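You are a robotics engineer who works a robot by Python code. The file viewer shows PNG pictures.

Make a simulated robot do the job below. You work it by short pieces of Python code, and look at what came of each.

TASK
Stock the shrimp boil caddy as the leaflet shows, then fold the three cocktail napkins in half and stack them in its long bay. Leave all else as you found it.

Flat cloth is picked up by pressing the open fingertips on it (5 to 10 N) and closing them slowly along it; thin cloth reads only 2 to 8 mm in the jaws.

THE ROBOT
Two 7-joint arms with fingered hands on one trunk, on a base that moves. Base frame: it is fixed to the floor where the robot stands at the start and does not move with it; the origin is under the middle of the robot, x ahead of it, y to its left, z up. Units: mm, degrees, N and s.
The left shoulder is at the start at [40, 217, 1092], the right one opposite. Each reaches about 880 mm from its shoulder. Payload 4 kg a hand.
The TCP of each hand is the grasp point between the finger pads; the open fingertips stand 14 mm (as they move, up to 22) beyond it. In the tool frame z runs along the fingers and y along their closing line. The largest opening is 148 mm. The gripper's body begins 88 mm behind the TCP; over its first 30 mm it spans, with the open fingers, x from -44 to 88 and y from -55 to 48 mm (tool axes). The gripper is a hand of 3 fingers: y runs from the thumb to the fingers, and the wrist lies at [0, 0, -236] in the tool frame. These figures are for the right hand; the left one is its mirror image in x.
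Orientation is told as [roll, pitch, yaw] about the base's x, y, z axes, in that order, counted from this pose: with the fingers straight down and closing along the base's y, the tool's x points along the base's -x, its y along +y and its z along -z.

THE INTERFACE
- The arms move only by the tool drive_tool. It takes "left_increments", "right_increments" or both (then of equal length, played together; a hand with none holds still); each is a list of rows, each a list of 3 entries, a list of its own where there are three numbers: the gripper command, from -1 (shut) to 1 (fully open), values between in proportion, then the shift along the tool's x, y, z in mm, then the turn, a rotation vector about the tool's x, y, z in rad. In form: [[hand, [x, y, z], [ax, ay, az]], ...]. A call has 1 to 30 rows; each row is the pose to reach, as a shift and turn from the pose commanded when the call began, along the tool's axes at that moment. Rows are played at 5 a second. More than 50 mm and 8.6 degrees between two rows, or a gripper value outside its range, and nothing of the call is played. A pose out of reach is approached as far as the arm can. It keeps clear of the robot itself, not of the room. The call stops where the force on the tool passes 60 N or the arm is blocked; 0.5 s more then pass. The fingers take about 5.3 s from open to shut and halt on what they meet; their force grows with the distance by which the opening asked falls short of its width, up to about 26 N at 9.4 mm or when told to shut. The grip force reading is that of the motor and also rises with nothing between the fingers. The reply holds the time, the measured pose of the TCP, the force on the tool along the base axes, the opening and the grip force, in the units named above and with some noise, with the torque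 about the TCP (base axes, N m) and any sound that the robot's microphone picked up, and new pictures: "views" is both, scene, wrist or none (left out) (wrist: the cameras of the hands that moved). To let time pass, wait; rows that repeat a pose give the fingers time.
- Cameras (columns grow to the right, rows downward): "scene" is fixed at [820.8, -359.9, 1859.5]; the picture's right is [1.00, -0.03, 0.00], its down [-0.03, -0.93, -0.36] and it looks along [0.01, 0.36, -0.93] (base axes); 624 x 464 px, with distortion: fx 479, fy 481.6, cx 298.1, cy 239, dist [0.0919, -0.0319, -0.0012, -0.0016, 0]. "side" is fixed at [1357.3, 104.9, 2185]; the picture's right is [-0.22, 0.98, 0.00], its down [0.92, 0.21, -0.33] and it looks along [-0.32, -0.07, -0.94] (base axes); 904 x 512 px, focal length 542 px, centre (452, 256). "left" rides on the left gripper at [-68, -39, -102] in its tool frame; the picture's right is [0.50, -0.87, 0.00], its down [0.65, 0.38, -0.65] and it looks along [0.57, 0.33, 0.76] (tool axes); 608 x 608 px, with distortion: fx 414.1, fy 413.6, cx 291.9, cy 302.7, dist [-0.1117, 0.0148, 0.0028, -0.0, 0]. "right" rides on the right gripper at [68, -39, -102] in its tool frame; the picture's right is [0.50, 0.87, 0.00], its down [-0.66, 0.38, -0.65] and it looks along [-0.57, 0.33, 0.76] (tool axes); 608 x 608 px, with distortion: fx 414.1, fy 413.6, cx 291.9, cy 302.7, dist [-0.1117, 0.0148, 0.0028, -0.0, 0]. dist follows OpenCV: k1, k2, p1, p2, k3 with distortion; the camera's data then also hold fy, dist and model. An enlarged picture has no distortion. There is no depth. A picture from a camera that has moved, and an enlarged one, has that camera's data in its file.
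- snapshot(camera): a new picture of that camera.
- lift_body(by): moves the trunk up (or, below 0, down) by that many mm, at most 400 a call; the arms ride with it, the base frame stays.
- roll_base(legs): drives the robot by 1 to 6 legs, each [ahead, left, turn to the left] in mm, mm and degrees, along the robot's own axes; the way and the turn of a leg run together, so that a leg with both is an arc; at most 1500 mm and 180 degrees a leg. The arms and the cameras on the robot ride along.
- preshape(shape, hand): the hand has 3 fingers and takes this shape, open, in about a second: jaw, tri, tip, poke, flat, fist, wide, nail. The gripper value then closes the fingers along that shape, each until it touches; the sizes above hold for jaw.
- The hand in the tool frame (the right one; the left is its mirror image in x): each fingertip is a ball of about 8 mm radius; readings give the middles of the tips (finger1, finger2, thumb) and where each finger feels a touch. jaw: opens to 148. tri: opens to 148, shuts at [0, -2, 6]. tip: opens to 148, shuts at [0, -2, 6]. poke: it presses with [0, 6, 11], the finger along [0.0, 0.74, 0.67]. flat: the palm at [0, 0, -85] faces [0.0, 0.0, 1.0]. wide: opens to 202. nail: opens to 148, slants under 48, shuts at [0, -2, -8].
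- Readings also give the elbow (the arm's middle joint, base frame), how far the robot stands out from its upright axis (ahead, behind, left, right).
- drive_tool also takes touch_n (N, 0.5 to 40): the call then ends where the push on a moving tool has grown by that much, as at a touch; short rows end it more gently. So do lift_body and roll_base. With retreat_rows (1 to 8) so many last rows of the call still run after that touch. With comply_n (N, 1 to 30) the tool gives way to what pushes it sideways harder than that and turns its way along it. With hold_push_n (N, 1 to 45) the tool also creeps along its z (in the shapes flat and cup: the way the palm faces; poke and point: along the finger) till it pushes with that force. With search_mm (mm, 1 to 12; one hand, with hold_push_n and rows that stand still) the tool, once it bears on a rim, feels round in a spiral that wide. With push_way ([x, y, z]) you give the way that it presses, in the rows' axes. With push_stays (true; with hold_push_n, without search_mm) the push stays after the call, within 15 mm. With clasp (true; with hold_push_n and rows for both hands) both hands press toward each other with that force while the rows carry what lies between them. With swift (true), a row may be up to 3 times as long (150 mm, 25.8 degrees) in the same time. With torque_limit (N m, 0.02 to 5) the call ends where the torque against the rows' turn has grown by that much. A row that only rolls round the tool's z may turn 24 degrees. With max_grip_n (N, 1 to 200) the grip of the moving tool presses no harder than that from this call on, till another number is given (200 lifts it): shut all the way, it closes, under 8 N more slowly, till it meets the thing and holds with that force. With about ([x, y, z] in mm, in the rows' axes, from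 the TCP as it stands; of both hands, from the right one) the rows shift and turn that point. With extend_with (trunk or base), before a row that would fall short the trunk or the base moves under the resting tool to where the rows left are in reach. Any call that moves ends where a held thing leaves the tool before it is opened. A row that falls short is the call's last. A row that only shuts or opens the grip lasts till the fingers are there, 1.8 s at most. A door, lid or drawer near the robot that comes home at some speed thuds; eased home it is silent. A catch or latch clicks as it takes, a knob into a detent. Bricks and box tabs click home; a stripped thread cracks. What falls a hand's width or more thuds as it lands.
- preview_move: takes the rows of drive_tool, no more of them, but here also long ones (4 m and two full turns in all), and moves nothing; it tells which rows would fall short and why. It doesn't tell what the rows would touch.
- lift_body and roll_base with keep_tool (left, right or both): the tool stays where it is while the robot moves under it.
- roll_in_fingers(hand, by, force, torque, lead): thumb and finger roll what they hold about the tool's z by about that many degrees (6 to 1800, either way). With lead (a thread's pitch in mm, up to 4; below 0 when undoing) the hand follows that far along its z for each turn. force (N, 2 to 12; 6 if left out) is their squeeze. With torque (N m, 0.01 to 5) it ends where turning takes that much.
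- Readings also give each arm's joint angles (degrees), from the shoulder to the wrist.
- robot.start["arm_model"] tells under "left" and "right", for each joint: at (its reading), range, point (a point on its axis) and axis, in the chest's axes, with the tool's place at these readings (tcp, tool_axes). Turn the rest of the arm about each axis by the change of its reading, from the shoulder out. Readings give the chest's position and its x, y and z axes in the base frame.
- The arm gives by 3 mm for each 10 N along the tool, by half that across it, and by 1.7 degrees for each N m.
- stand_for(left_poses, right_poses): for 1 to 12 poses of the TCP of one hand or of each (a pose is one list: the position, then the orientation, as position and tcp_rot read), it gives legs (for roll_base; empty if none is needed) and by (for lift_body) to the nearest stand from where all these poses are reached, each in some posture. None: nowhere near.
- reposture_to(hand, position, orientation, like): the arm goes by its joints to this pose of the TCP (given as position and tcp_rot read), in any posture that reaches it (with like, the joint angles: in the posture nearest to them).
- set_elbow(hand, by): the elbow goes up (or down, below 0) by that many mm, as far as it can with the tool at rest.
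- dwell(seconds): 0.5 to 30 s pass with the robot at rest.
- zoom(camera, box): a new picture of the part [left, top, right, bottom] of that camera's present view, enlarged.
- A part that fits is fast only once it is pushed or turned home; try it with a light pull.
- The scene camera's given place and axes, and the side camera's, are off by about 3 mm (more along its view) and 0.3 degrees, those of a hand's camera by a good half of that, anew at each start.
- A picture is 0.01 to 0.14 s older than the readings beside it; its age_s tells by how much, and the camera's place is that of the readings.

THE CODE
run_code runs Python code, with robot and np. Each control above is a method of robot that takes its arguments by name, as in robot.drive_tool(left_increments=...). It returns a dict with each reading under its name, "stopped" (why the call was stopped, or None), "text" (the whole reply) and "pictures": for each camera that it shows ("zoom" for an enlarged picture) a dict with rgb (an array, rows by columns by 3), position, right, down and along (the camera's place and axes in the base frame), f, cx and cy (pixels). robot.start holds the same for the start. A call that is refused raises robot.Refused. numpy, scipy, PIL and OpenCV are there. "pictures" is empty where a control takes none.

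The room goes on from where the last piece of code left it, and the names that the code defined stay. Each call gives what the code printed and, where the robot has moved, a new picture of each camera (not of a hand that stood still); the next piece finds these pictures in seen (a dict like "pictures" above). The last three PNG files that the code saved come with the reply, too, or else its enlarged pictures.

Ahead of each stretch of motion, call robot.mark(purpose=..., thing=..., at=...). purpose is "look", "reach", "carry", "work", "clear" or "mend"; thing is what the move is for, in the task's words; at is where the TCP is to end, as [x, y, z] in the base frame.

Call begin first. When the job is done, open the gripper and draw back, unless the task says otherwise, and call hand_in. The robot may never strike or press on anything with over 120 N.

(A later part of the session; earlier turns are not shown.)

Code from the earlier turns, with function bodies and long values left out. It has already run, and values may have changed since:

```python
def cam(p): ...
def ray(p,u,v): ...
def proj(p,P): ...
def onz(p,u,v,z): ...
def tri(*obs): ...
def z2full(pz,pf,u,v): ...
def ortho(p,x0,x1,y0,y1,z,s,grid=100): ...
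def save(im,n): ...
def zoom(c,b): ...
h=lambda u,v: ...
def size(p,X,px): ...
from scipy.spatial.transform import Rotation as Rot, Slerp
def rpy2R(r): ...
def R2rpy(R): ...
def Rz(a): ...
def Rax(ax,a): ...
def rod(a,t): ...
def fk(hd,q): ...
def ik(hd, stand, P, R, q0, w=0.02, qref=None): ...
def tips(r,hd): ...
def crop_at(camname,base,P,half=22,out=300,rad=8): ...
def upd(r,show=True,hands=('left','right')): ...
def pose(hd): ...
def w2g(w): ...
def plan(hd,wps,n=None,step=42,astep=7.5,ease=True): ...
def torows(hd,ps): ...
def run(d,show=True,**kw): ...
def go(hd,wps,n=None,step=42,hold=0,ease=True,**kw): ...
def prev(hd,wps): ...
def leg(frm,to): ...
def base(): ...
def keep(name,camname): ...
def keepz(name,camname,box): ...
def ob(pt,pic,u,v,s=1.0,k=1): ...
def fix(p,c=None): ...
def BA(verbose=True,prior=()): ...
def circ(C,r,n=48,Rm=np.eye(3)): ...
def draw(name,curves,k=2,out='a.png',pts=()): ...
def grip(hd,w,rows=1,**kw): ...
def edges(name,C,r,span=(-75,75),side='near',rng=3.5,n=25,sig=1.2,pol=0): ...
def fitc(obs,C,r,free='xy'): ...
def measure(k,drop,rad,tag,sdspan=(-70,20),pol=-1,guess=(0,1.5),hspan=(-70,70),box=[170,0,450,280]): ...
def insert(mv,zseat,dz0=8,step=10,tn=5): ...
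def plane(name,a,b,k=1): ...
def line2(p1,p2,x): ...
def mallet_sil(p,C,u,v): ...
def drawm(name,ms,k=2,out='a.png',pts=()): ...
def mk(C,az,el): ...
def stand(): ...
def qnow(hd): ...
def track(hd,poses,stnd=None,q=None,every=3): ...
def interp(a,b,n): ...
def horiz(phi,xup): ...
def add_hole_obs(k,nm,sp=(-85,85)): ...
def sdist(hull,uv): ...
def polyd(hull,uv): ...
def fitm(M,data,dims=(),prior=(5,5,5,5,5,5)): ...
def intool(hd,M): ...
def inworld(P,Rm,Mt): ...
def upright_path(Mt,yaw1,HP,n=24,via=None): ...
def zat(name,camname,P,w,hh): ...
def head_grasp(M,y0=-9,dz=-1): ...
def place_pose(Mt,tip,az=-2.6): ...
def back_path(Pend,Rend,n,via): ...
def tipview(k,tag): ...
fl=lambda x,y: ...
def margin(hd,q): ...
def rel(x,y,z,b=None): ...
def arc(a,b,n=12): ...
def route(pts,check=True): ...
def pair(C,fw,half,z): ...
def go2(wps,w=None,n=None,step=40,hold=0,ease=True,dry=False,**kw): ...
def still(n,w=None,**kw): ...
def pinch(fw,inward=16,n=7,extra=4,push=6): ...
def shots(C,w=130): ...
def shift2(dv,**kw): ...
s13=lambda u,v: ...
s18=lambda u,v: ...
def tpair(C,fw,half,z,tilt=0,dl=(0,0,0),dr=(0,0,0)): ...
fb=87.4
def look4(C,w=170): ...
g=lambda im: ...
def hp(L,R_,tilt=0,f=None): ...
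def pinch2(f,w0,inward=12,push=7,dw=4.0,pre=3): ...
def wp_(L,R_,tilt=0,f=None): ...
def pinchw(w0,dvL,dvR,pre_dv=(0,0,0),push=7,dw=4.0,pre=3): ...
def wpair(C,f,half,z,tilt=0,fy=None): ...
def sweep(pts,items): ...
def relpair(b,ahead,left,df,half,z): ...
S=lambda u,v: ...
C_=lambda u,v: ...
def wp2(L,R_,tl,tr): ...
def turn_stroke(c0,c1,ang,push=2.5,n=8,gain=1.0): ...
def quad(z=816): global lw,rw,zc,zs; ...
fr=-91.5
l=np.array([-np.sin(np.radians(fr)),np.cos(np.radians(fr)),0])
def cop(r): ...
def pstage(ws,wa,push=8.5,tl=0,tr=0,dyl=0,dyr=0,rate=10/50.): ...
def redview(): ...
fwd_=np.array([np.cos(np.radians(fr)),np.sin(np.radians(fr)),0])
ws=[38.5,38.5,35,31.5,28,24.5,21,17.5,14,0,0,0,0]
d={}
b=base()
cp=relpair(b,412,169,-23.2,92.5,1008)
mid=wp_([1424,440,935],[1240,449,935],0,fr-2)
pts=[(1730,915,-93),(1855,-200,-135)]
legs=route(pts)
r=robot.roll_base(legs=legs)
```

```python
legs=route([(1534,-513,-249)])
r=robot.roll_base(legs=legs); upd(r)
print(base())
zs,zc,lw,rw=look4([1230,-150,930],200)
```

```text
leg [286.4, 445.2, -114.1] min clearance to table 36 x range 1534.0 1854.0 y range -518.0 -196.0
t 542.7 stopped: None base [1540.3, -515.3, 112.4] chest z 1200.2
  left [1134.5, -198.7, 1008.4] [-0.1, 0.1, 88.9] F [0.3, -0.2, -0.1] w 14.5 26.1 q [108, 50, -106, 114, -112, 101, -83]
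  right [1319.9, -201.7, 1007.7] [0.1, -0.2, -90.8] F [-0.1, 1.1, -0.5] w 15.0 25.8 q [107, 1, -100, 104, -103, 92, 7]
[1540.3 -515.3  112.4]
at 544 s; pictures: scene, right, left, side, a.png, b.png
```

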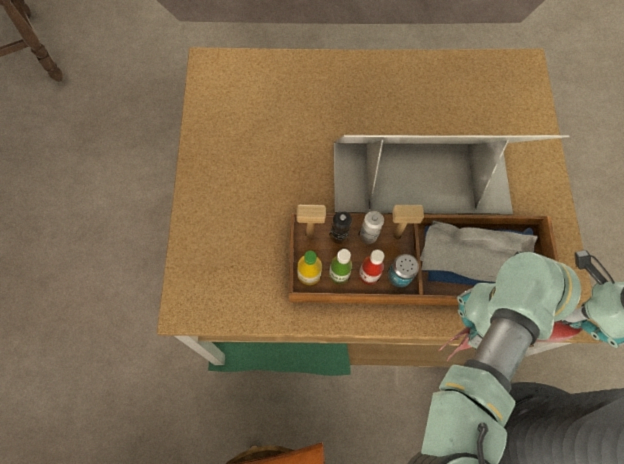

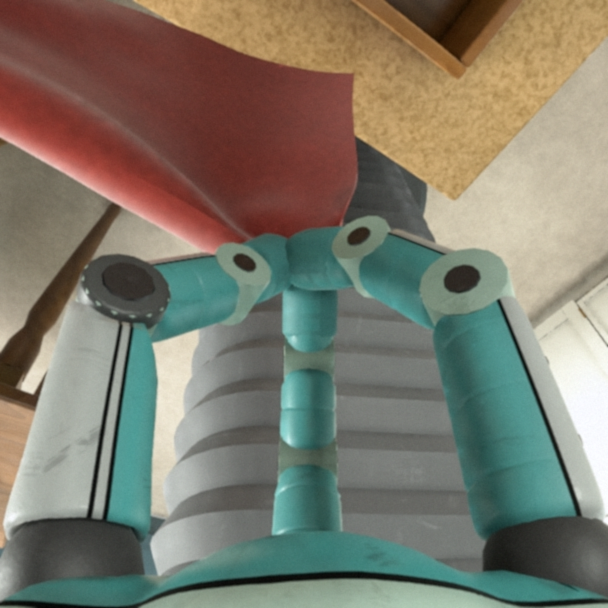

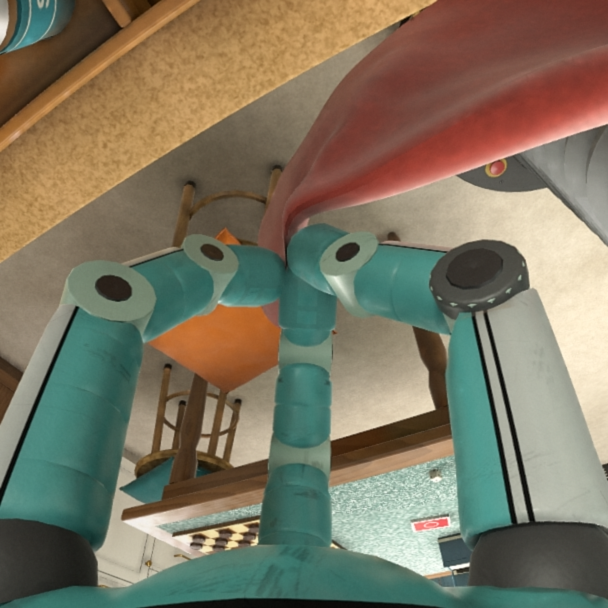

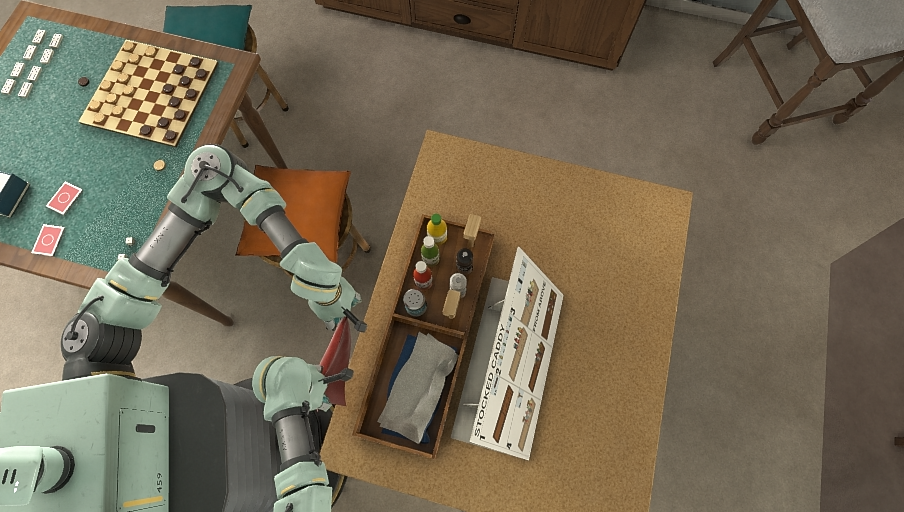

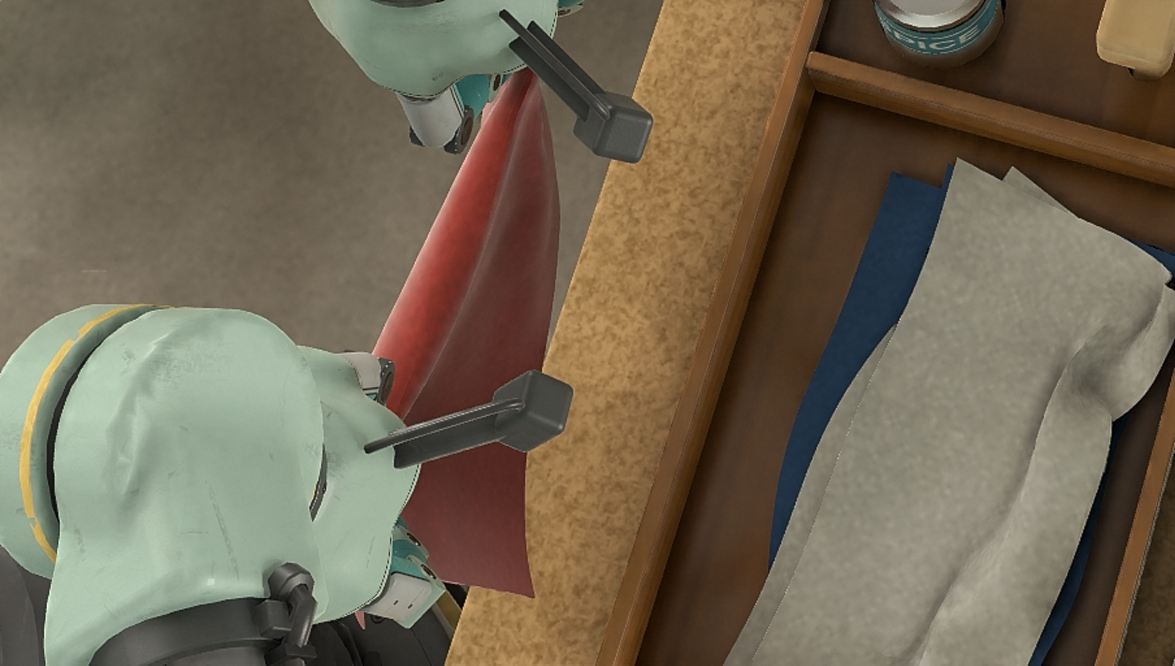

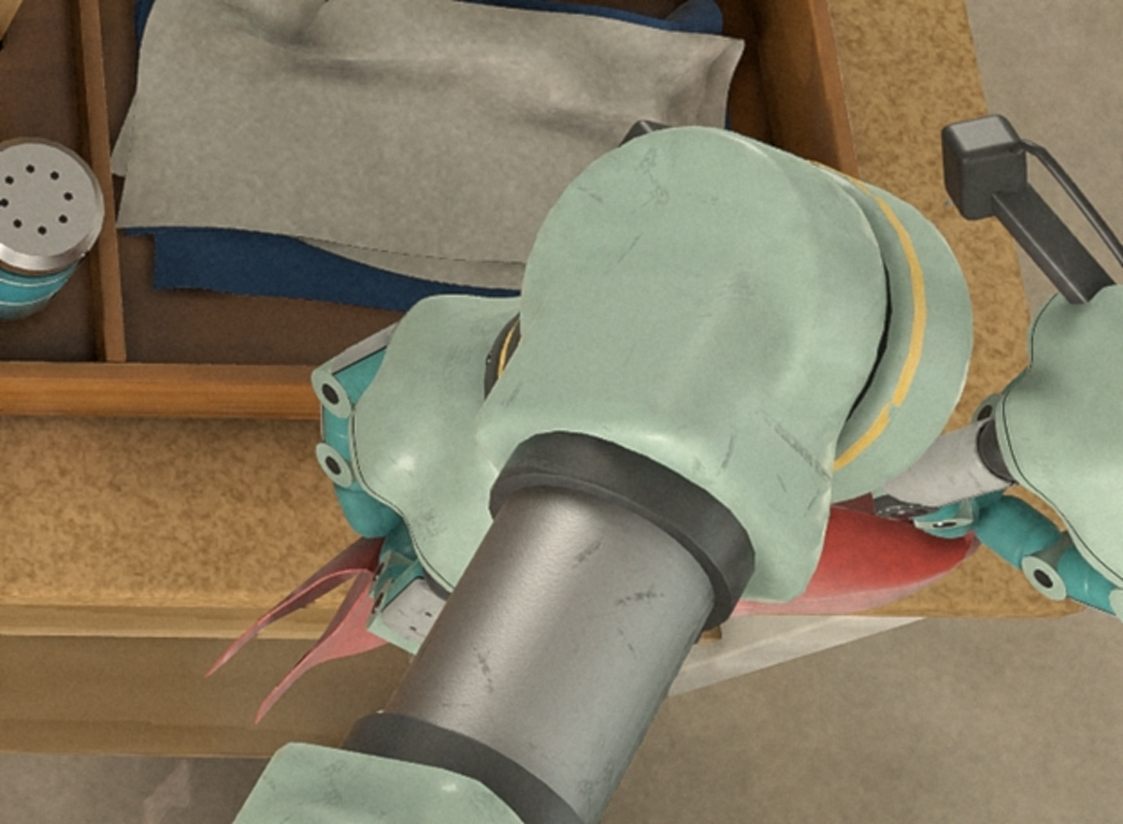

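```python
print(zs['rgb'].shape,zc['rgb'].shape)
print('right far corner',tri((zs,535/1.3,597/1.3),(rw,353,73)))
for z in (870,890,910):
    print(z,onz(zc,207/1.8,675/1.8,z),onz(zc,257/1.8,720/1.8,z), onz(zs,360/1.3,627/1.3,z))
```

```text
(512, 904, 3) (458, 624, 3)
right far corner (array([1329.4, -156.5,  872.2]), [0.8, 0.8])
870 [1105.5 -228.1  870. ] [1121.3 -244.6  870. ] [1355.4 -220.9  870. ]
890 [1099.7 -230.7  890. ] [1115.2 -246.9  890. ] [1355.4 -215.9  890. ]
910 [1093.9 -233.4  910. ] [1109.1 -249.2  910. ] [1355.4 -210.9  910. ]
at 544 s; pictures: none, as the robot has not moved
```

```python
robot.mark(purpose='work',thing='red napkin',at=[1153,20,856])
def pr(x,y,z,t=0,sp=185): 
    l_=np.array([np.cos(np.radians(fb-90)),np.sin(np.radians(fb-90)),0]); L=np.array([x,y,z],float); return wp_(L,L+sp*l_,t)
r=go2([pr(1144,-194,958),pr(1146,-158,948),pr(1149,-105,910),pr(1151,-45,883),pr(1152,-4,867)],w=0,step=14)
quad(828)
```

```text
t 549.3 stopped: None base [1540.4, -515.4, 112.4] chest z 1200.2
  left [1151.8, -3.7, 866.7] [0.2, -0.1, 87.6] F [0.7, -0.7, 0.1] w 14.3 26.0 q [88, 20, -106, 61, -110, 88, -100]
  right [1336.9, -11.6, 866.8] [0.0, 0.0, -92.7] F [-0.3, 0.5, 0.0] w 15.0 25.8 q [92, 7, -113, 75, -105, 81, -22]
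at 549 s; pictures: scene, right, left, side, a.png, b.png, c.png
```

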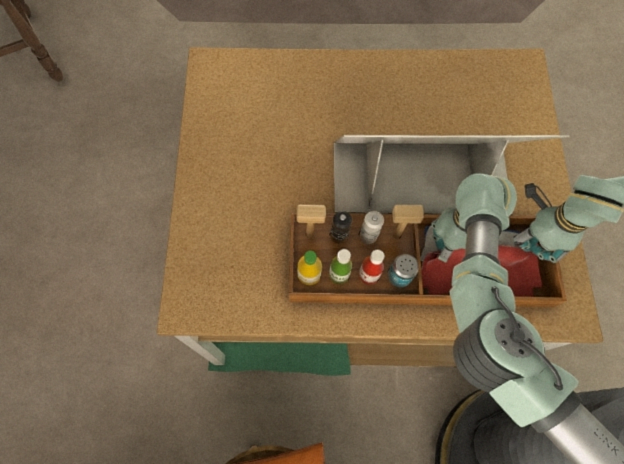

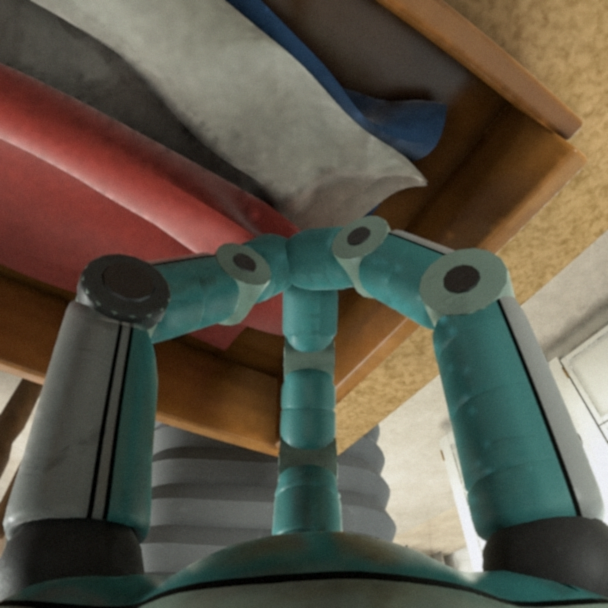

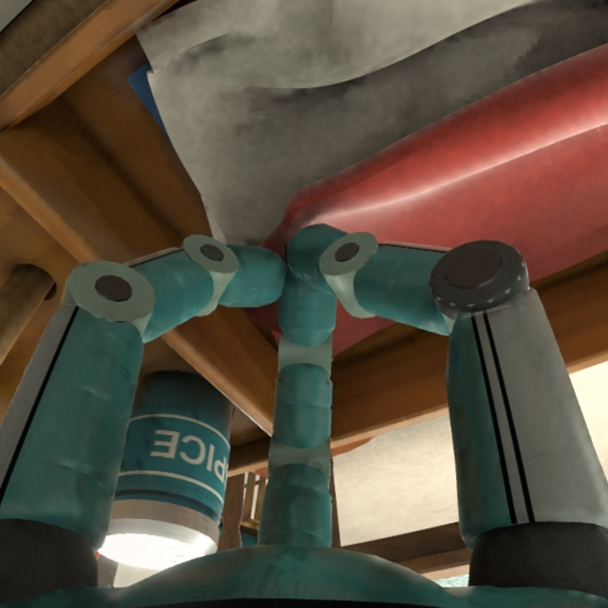

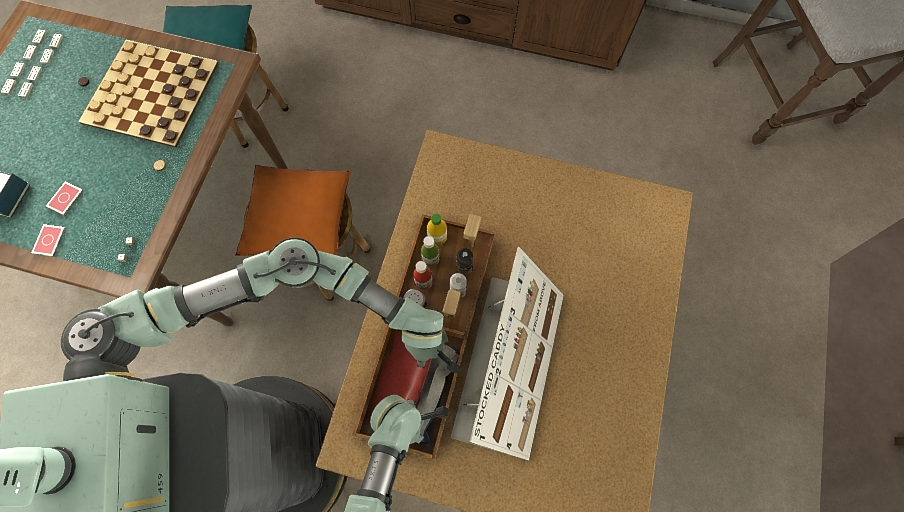

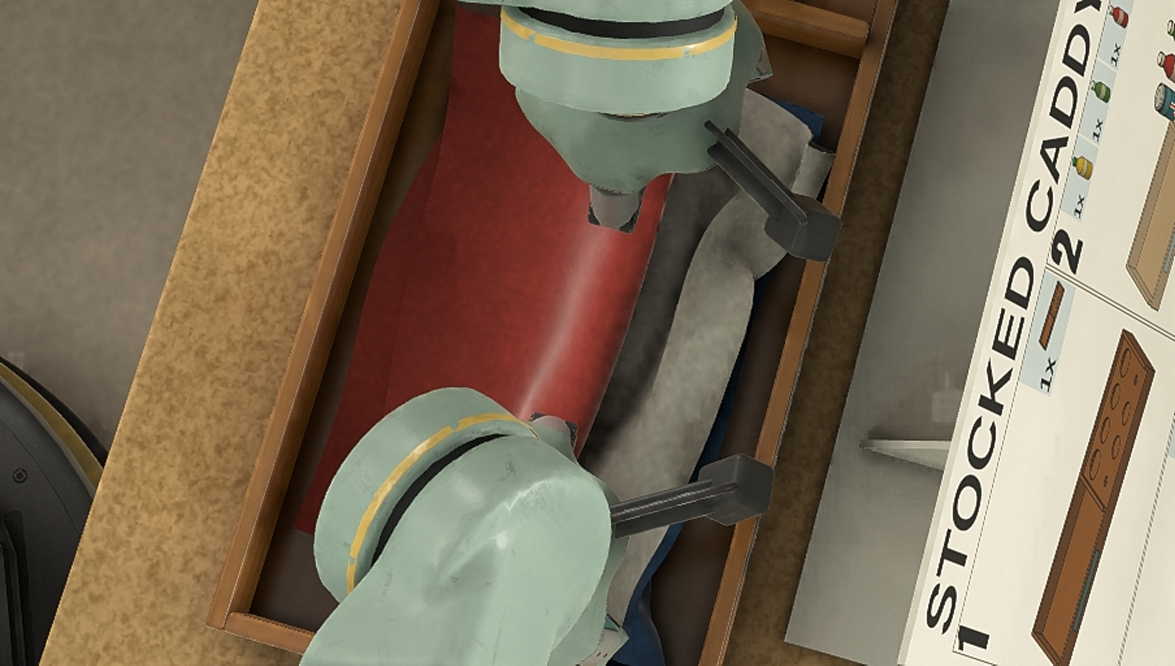

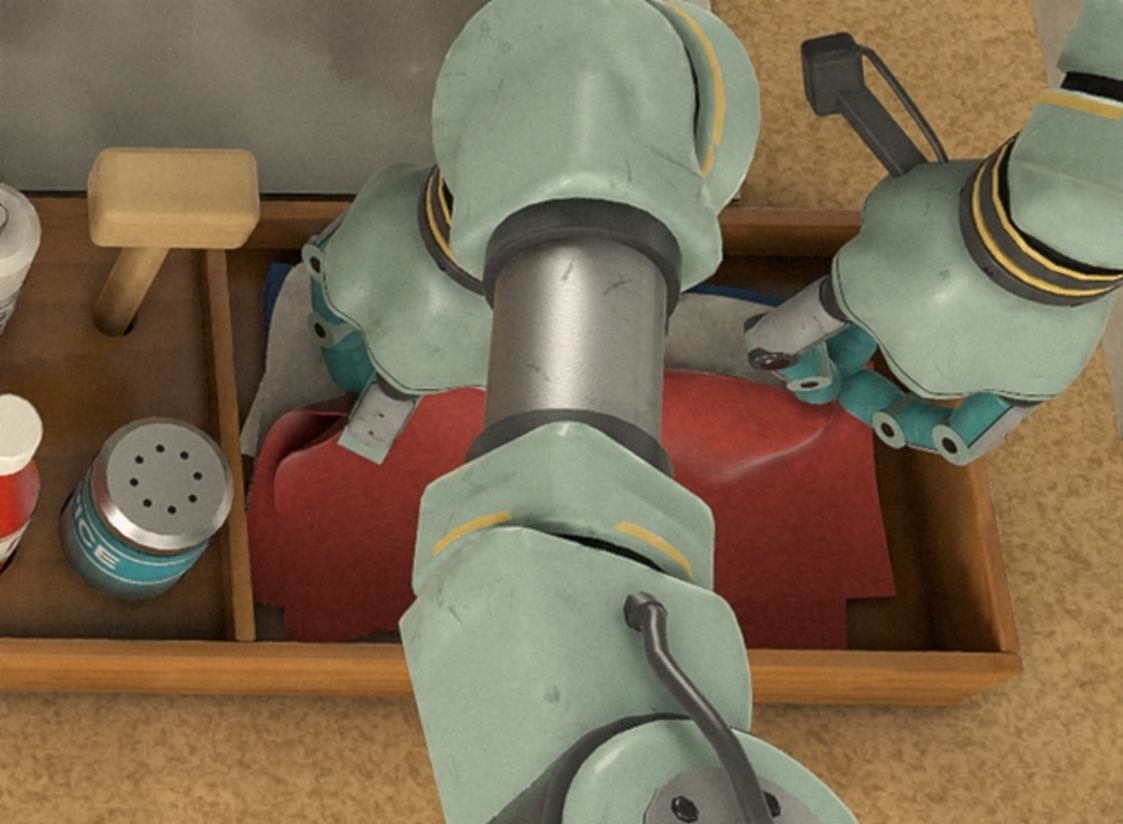

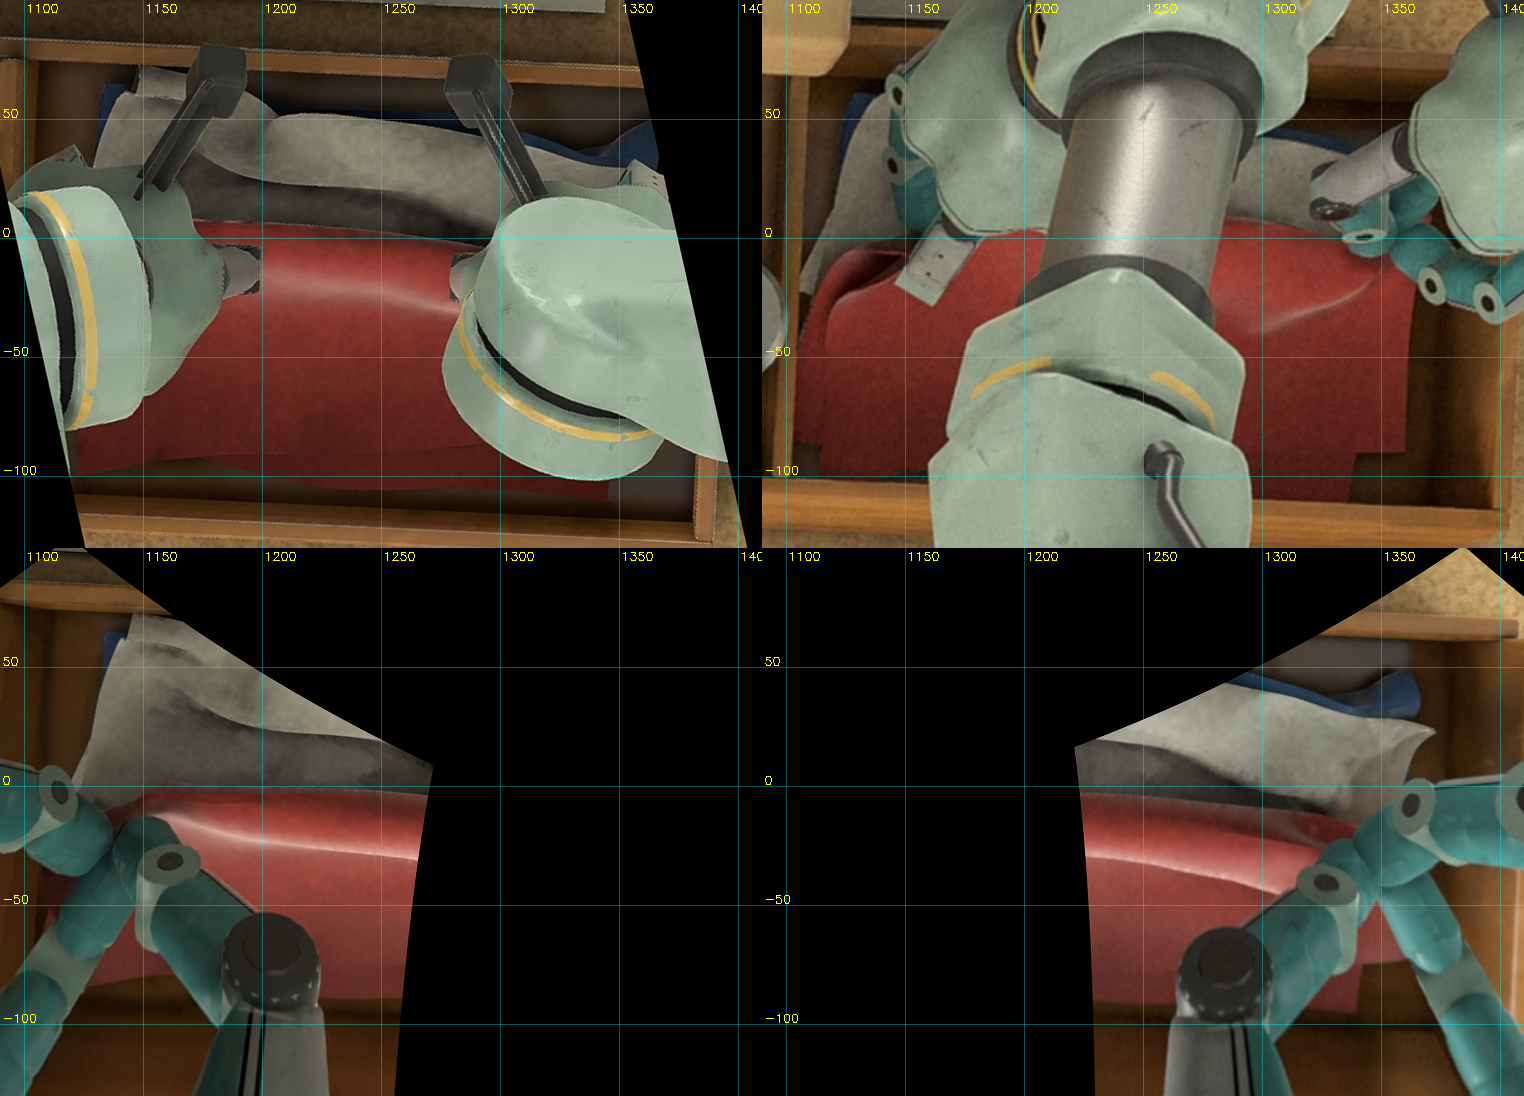

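```python
robot.mark(purpose='carry',thing='red napkin',at=[1157,37,849])
r=go2([pr(1154.5,18,858,10),pr(1157,37,849,22)],w=0,step=10)
quad(828)
```

```text
t 550.9 stopped: None base [1540.4, -515.4, 112.4] chest z 1200.2
  left [1157.3, 37.6, 849.1] [-0.1, -22.1, 87.2] F [0.2, 0.6, 0.6] w 14.0 26.3 q [81, 28, -100, 75, -122, 64, -80]
  right [1341.2, 28.5, 849.0] [-0.1, 21.9, -92.7] F [0.1, 0.8, 1.3] w 14.7 26.7 q [94, 4, -122, 83, -127, 77, 1]
at 551 s; pictures: scene, right, left, side, a.png, b.png, c.png
```

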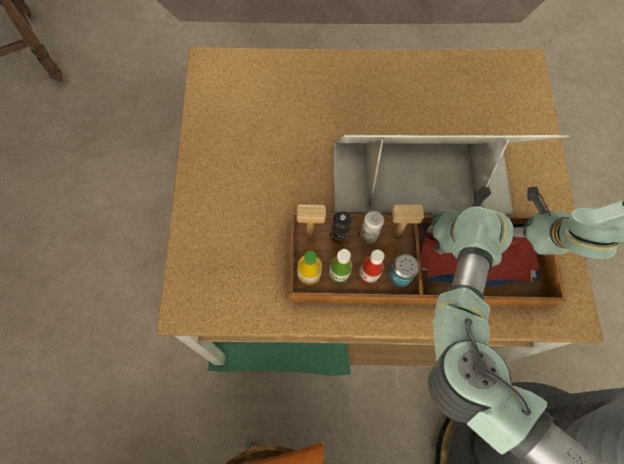

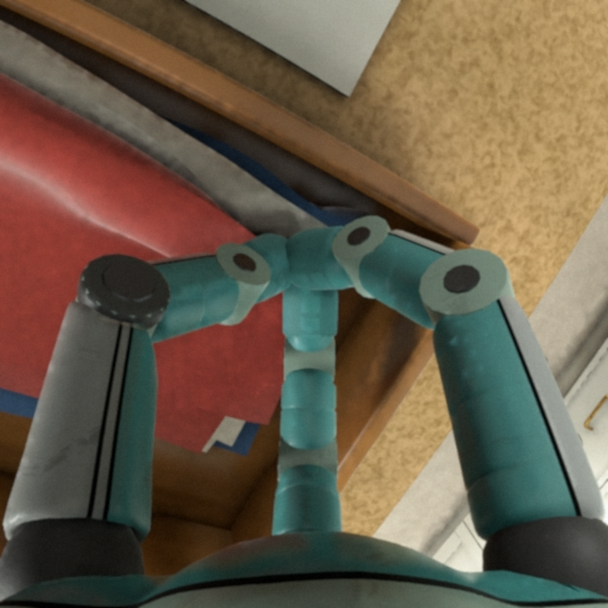

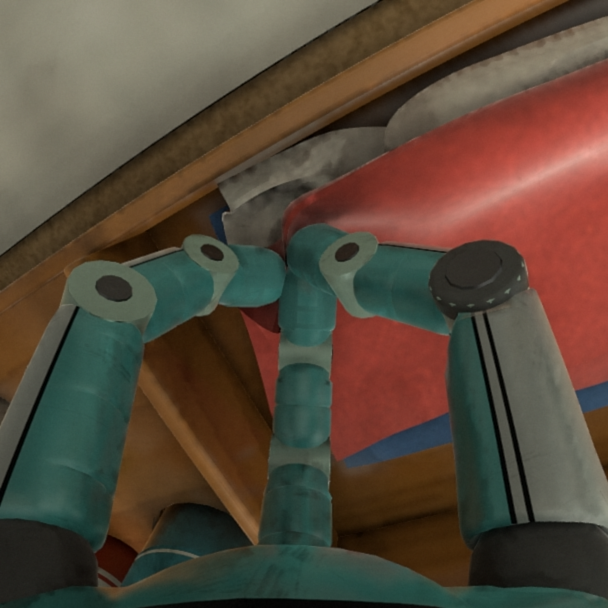

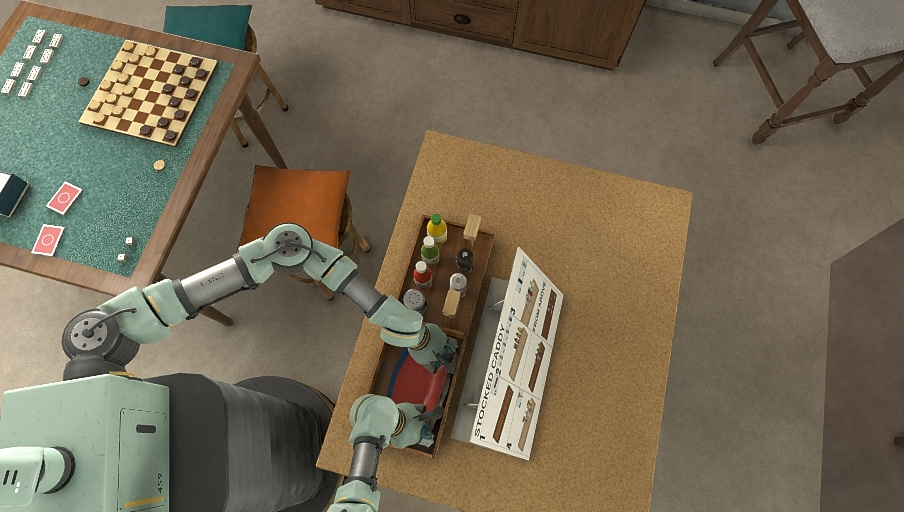

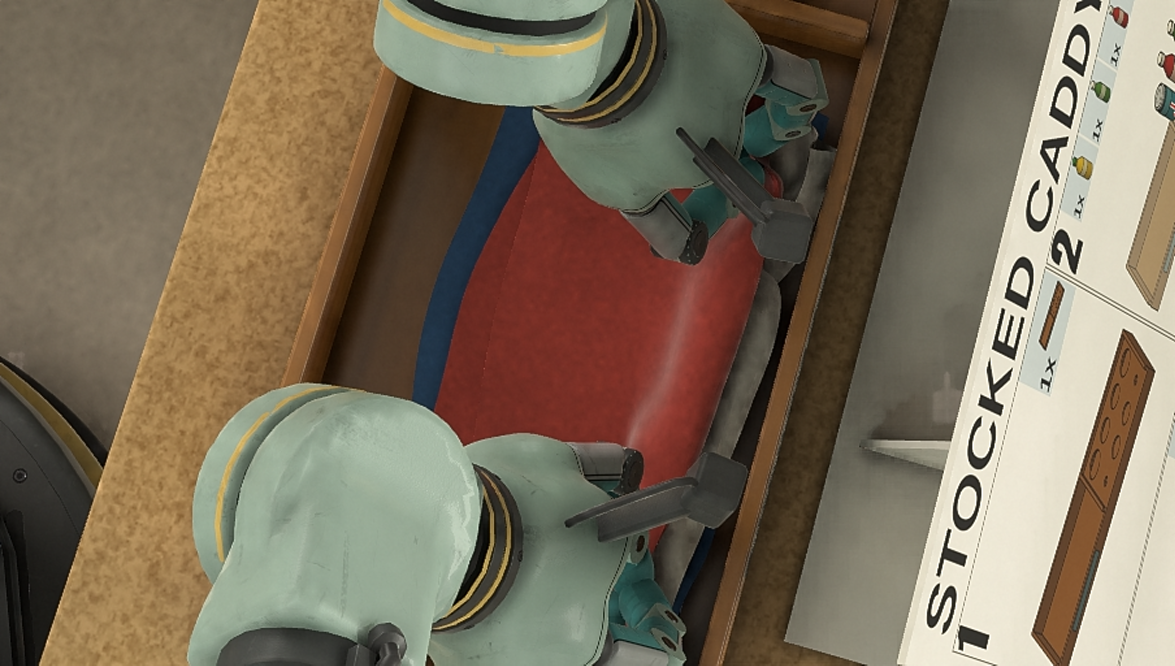

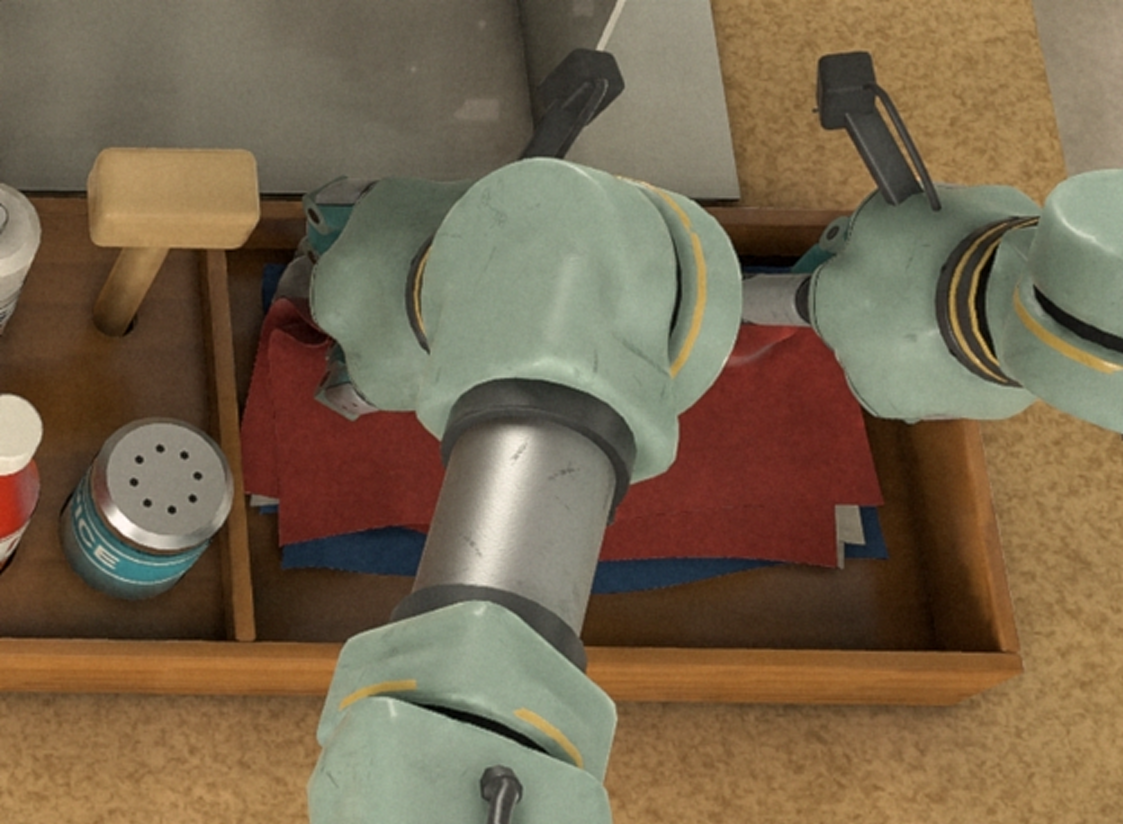

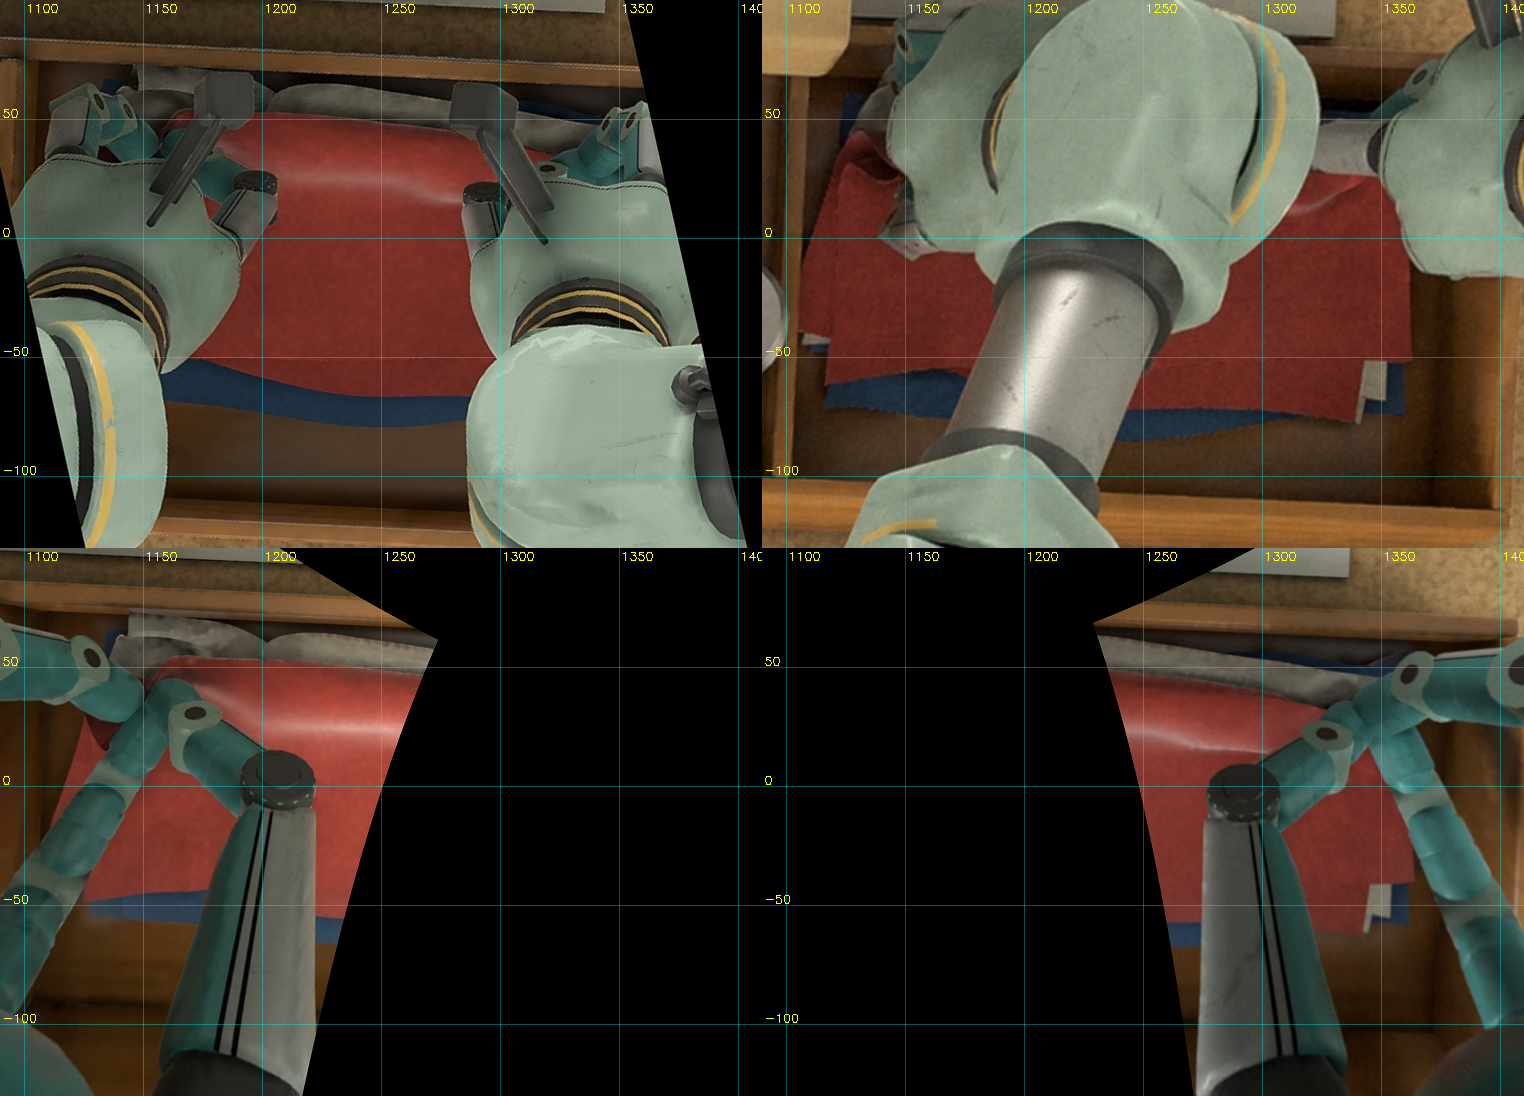

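```python
robot.mark(purpose='clear',thing='red napkin',at=[1160,-5,930])
d={}
for hd in ('left','right'):
    P,Rm=pose(hd); d[hd]=[(P+np.array([0,0,dz]),Rm,w2g(w)) for dz,w in ((0,22),(1,26),(3,30),(7,30),(14,30))]
r=run(d)
r=go2([pr(1158,28,890,18),pr(1160,-8,935,10,170)],w=[30,40],step=22)
quad(822)
```

```text
t 553.2 stopped: None base [1540.4, -515.4, 112.4] chest z 1200.2
  left [1157.5, 37.4, 862.6] [-0.1, -22.1, 87.2] F [0.3, 1.5, 0.2] w 27.8 0.1 q [83, 28, -100, 76, -122, 65, -80]
  right [1341.1, 28.3, 862.8] [-0.1, 21.9, -92.6] F [-0.1, 1.0, 0.4] w 29.2 0.1 q [96, 4, -122, 84, -126, 78, 0]
t 554.9 stopped: None base [1540.4, -515.4, 112.4] chest z 1200.2
  left [1159.4, -8.1, 935.8] [-0.1, -9.7, 87.4] F [-0.2, 0.7, -0.2] w 38.0 0.0 q [94, 28, -103, 80, -113, 84, -88]
  right [1330.3, -15.6, 935.2] [0.2, 10.2, -92.4] F [0.5, 1.6, 0.4] w 38.9 0.0 q [102, 6, -114, 85, -111, 84, -11]
at 555 s; pictures: scene, right, left, side, a.png, b.png, c.png
```

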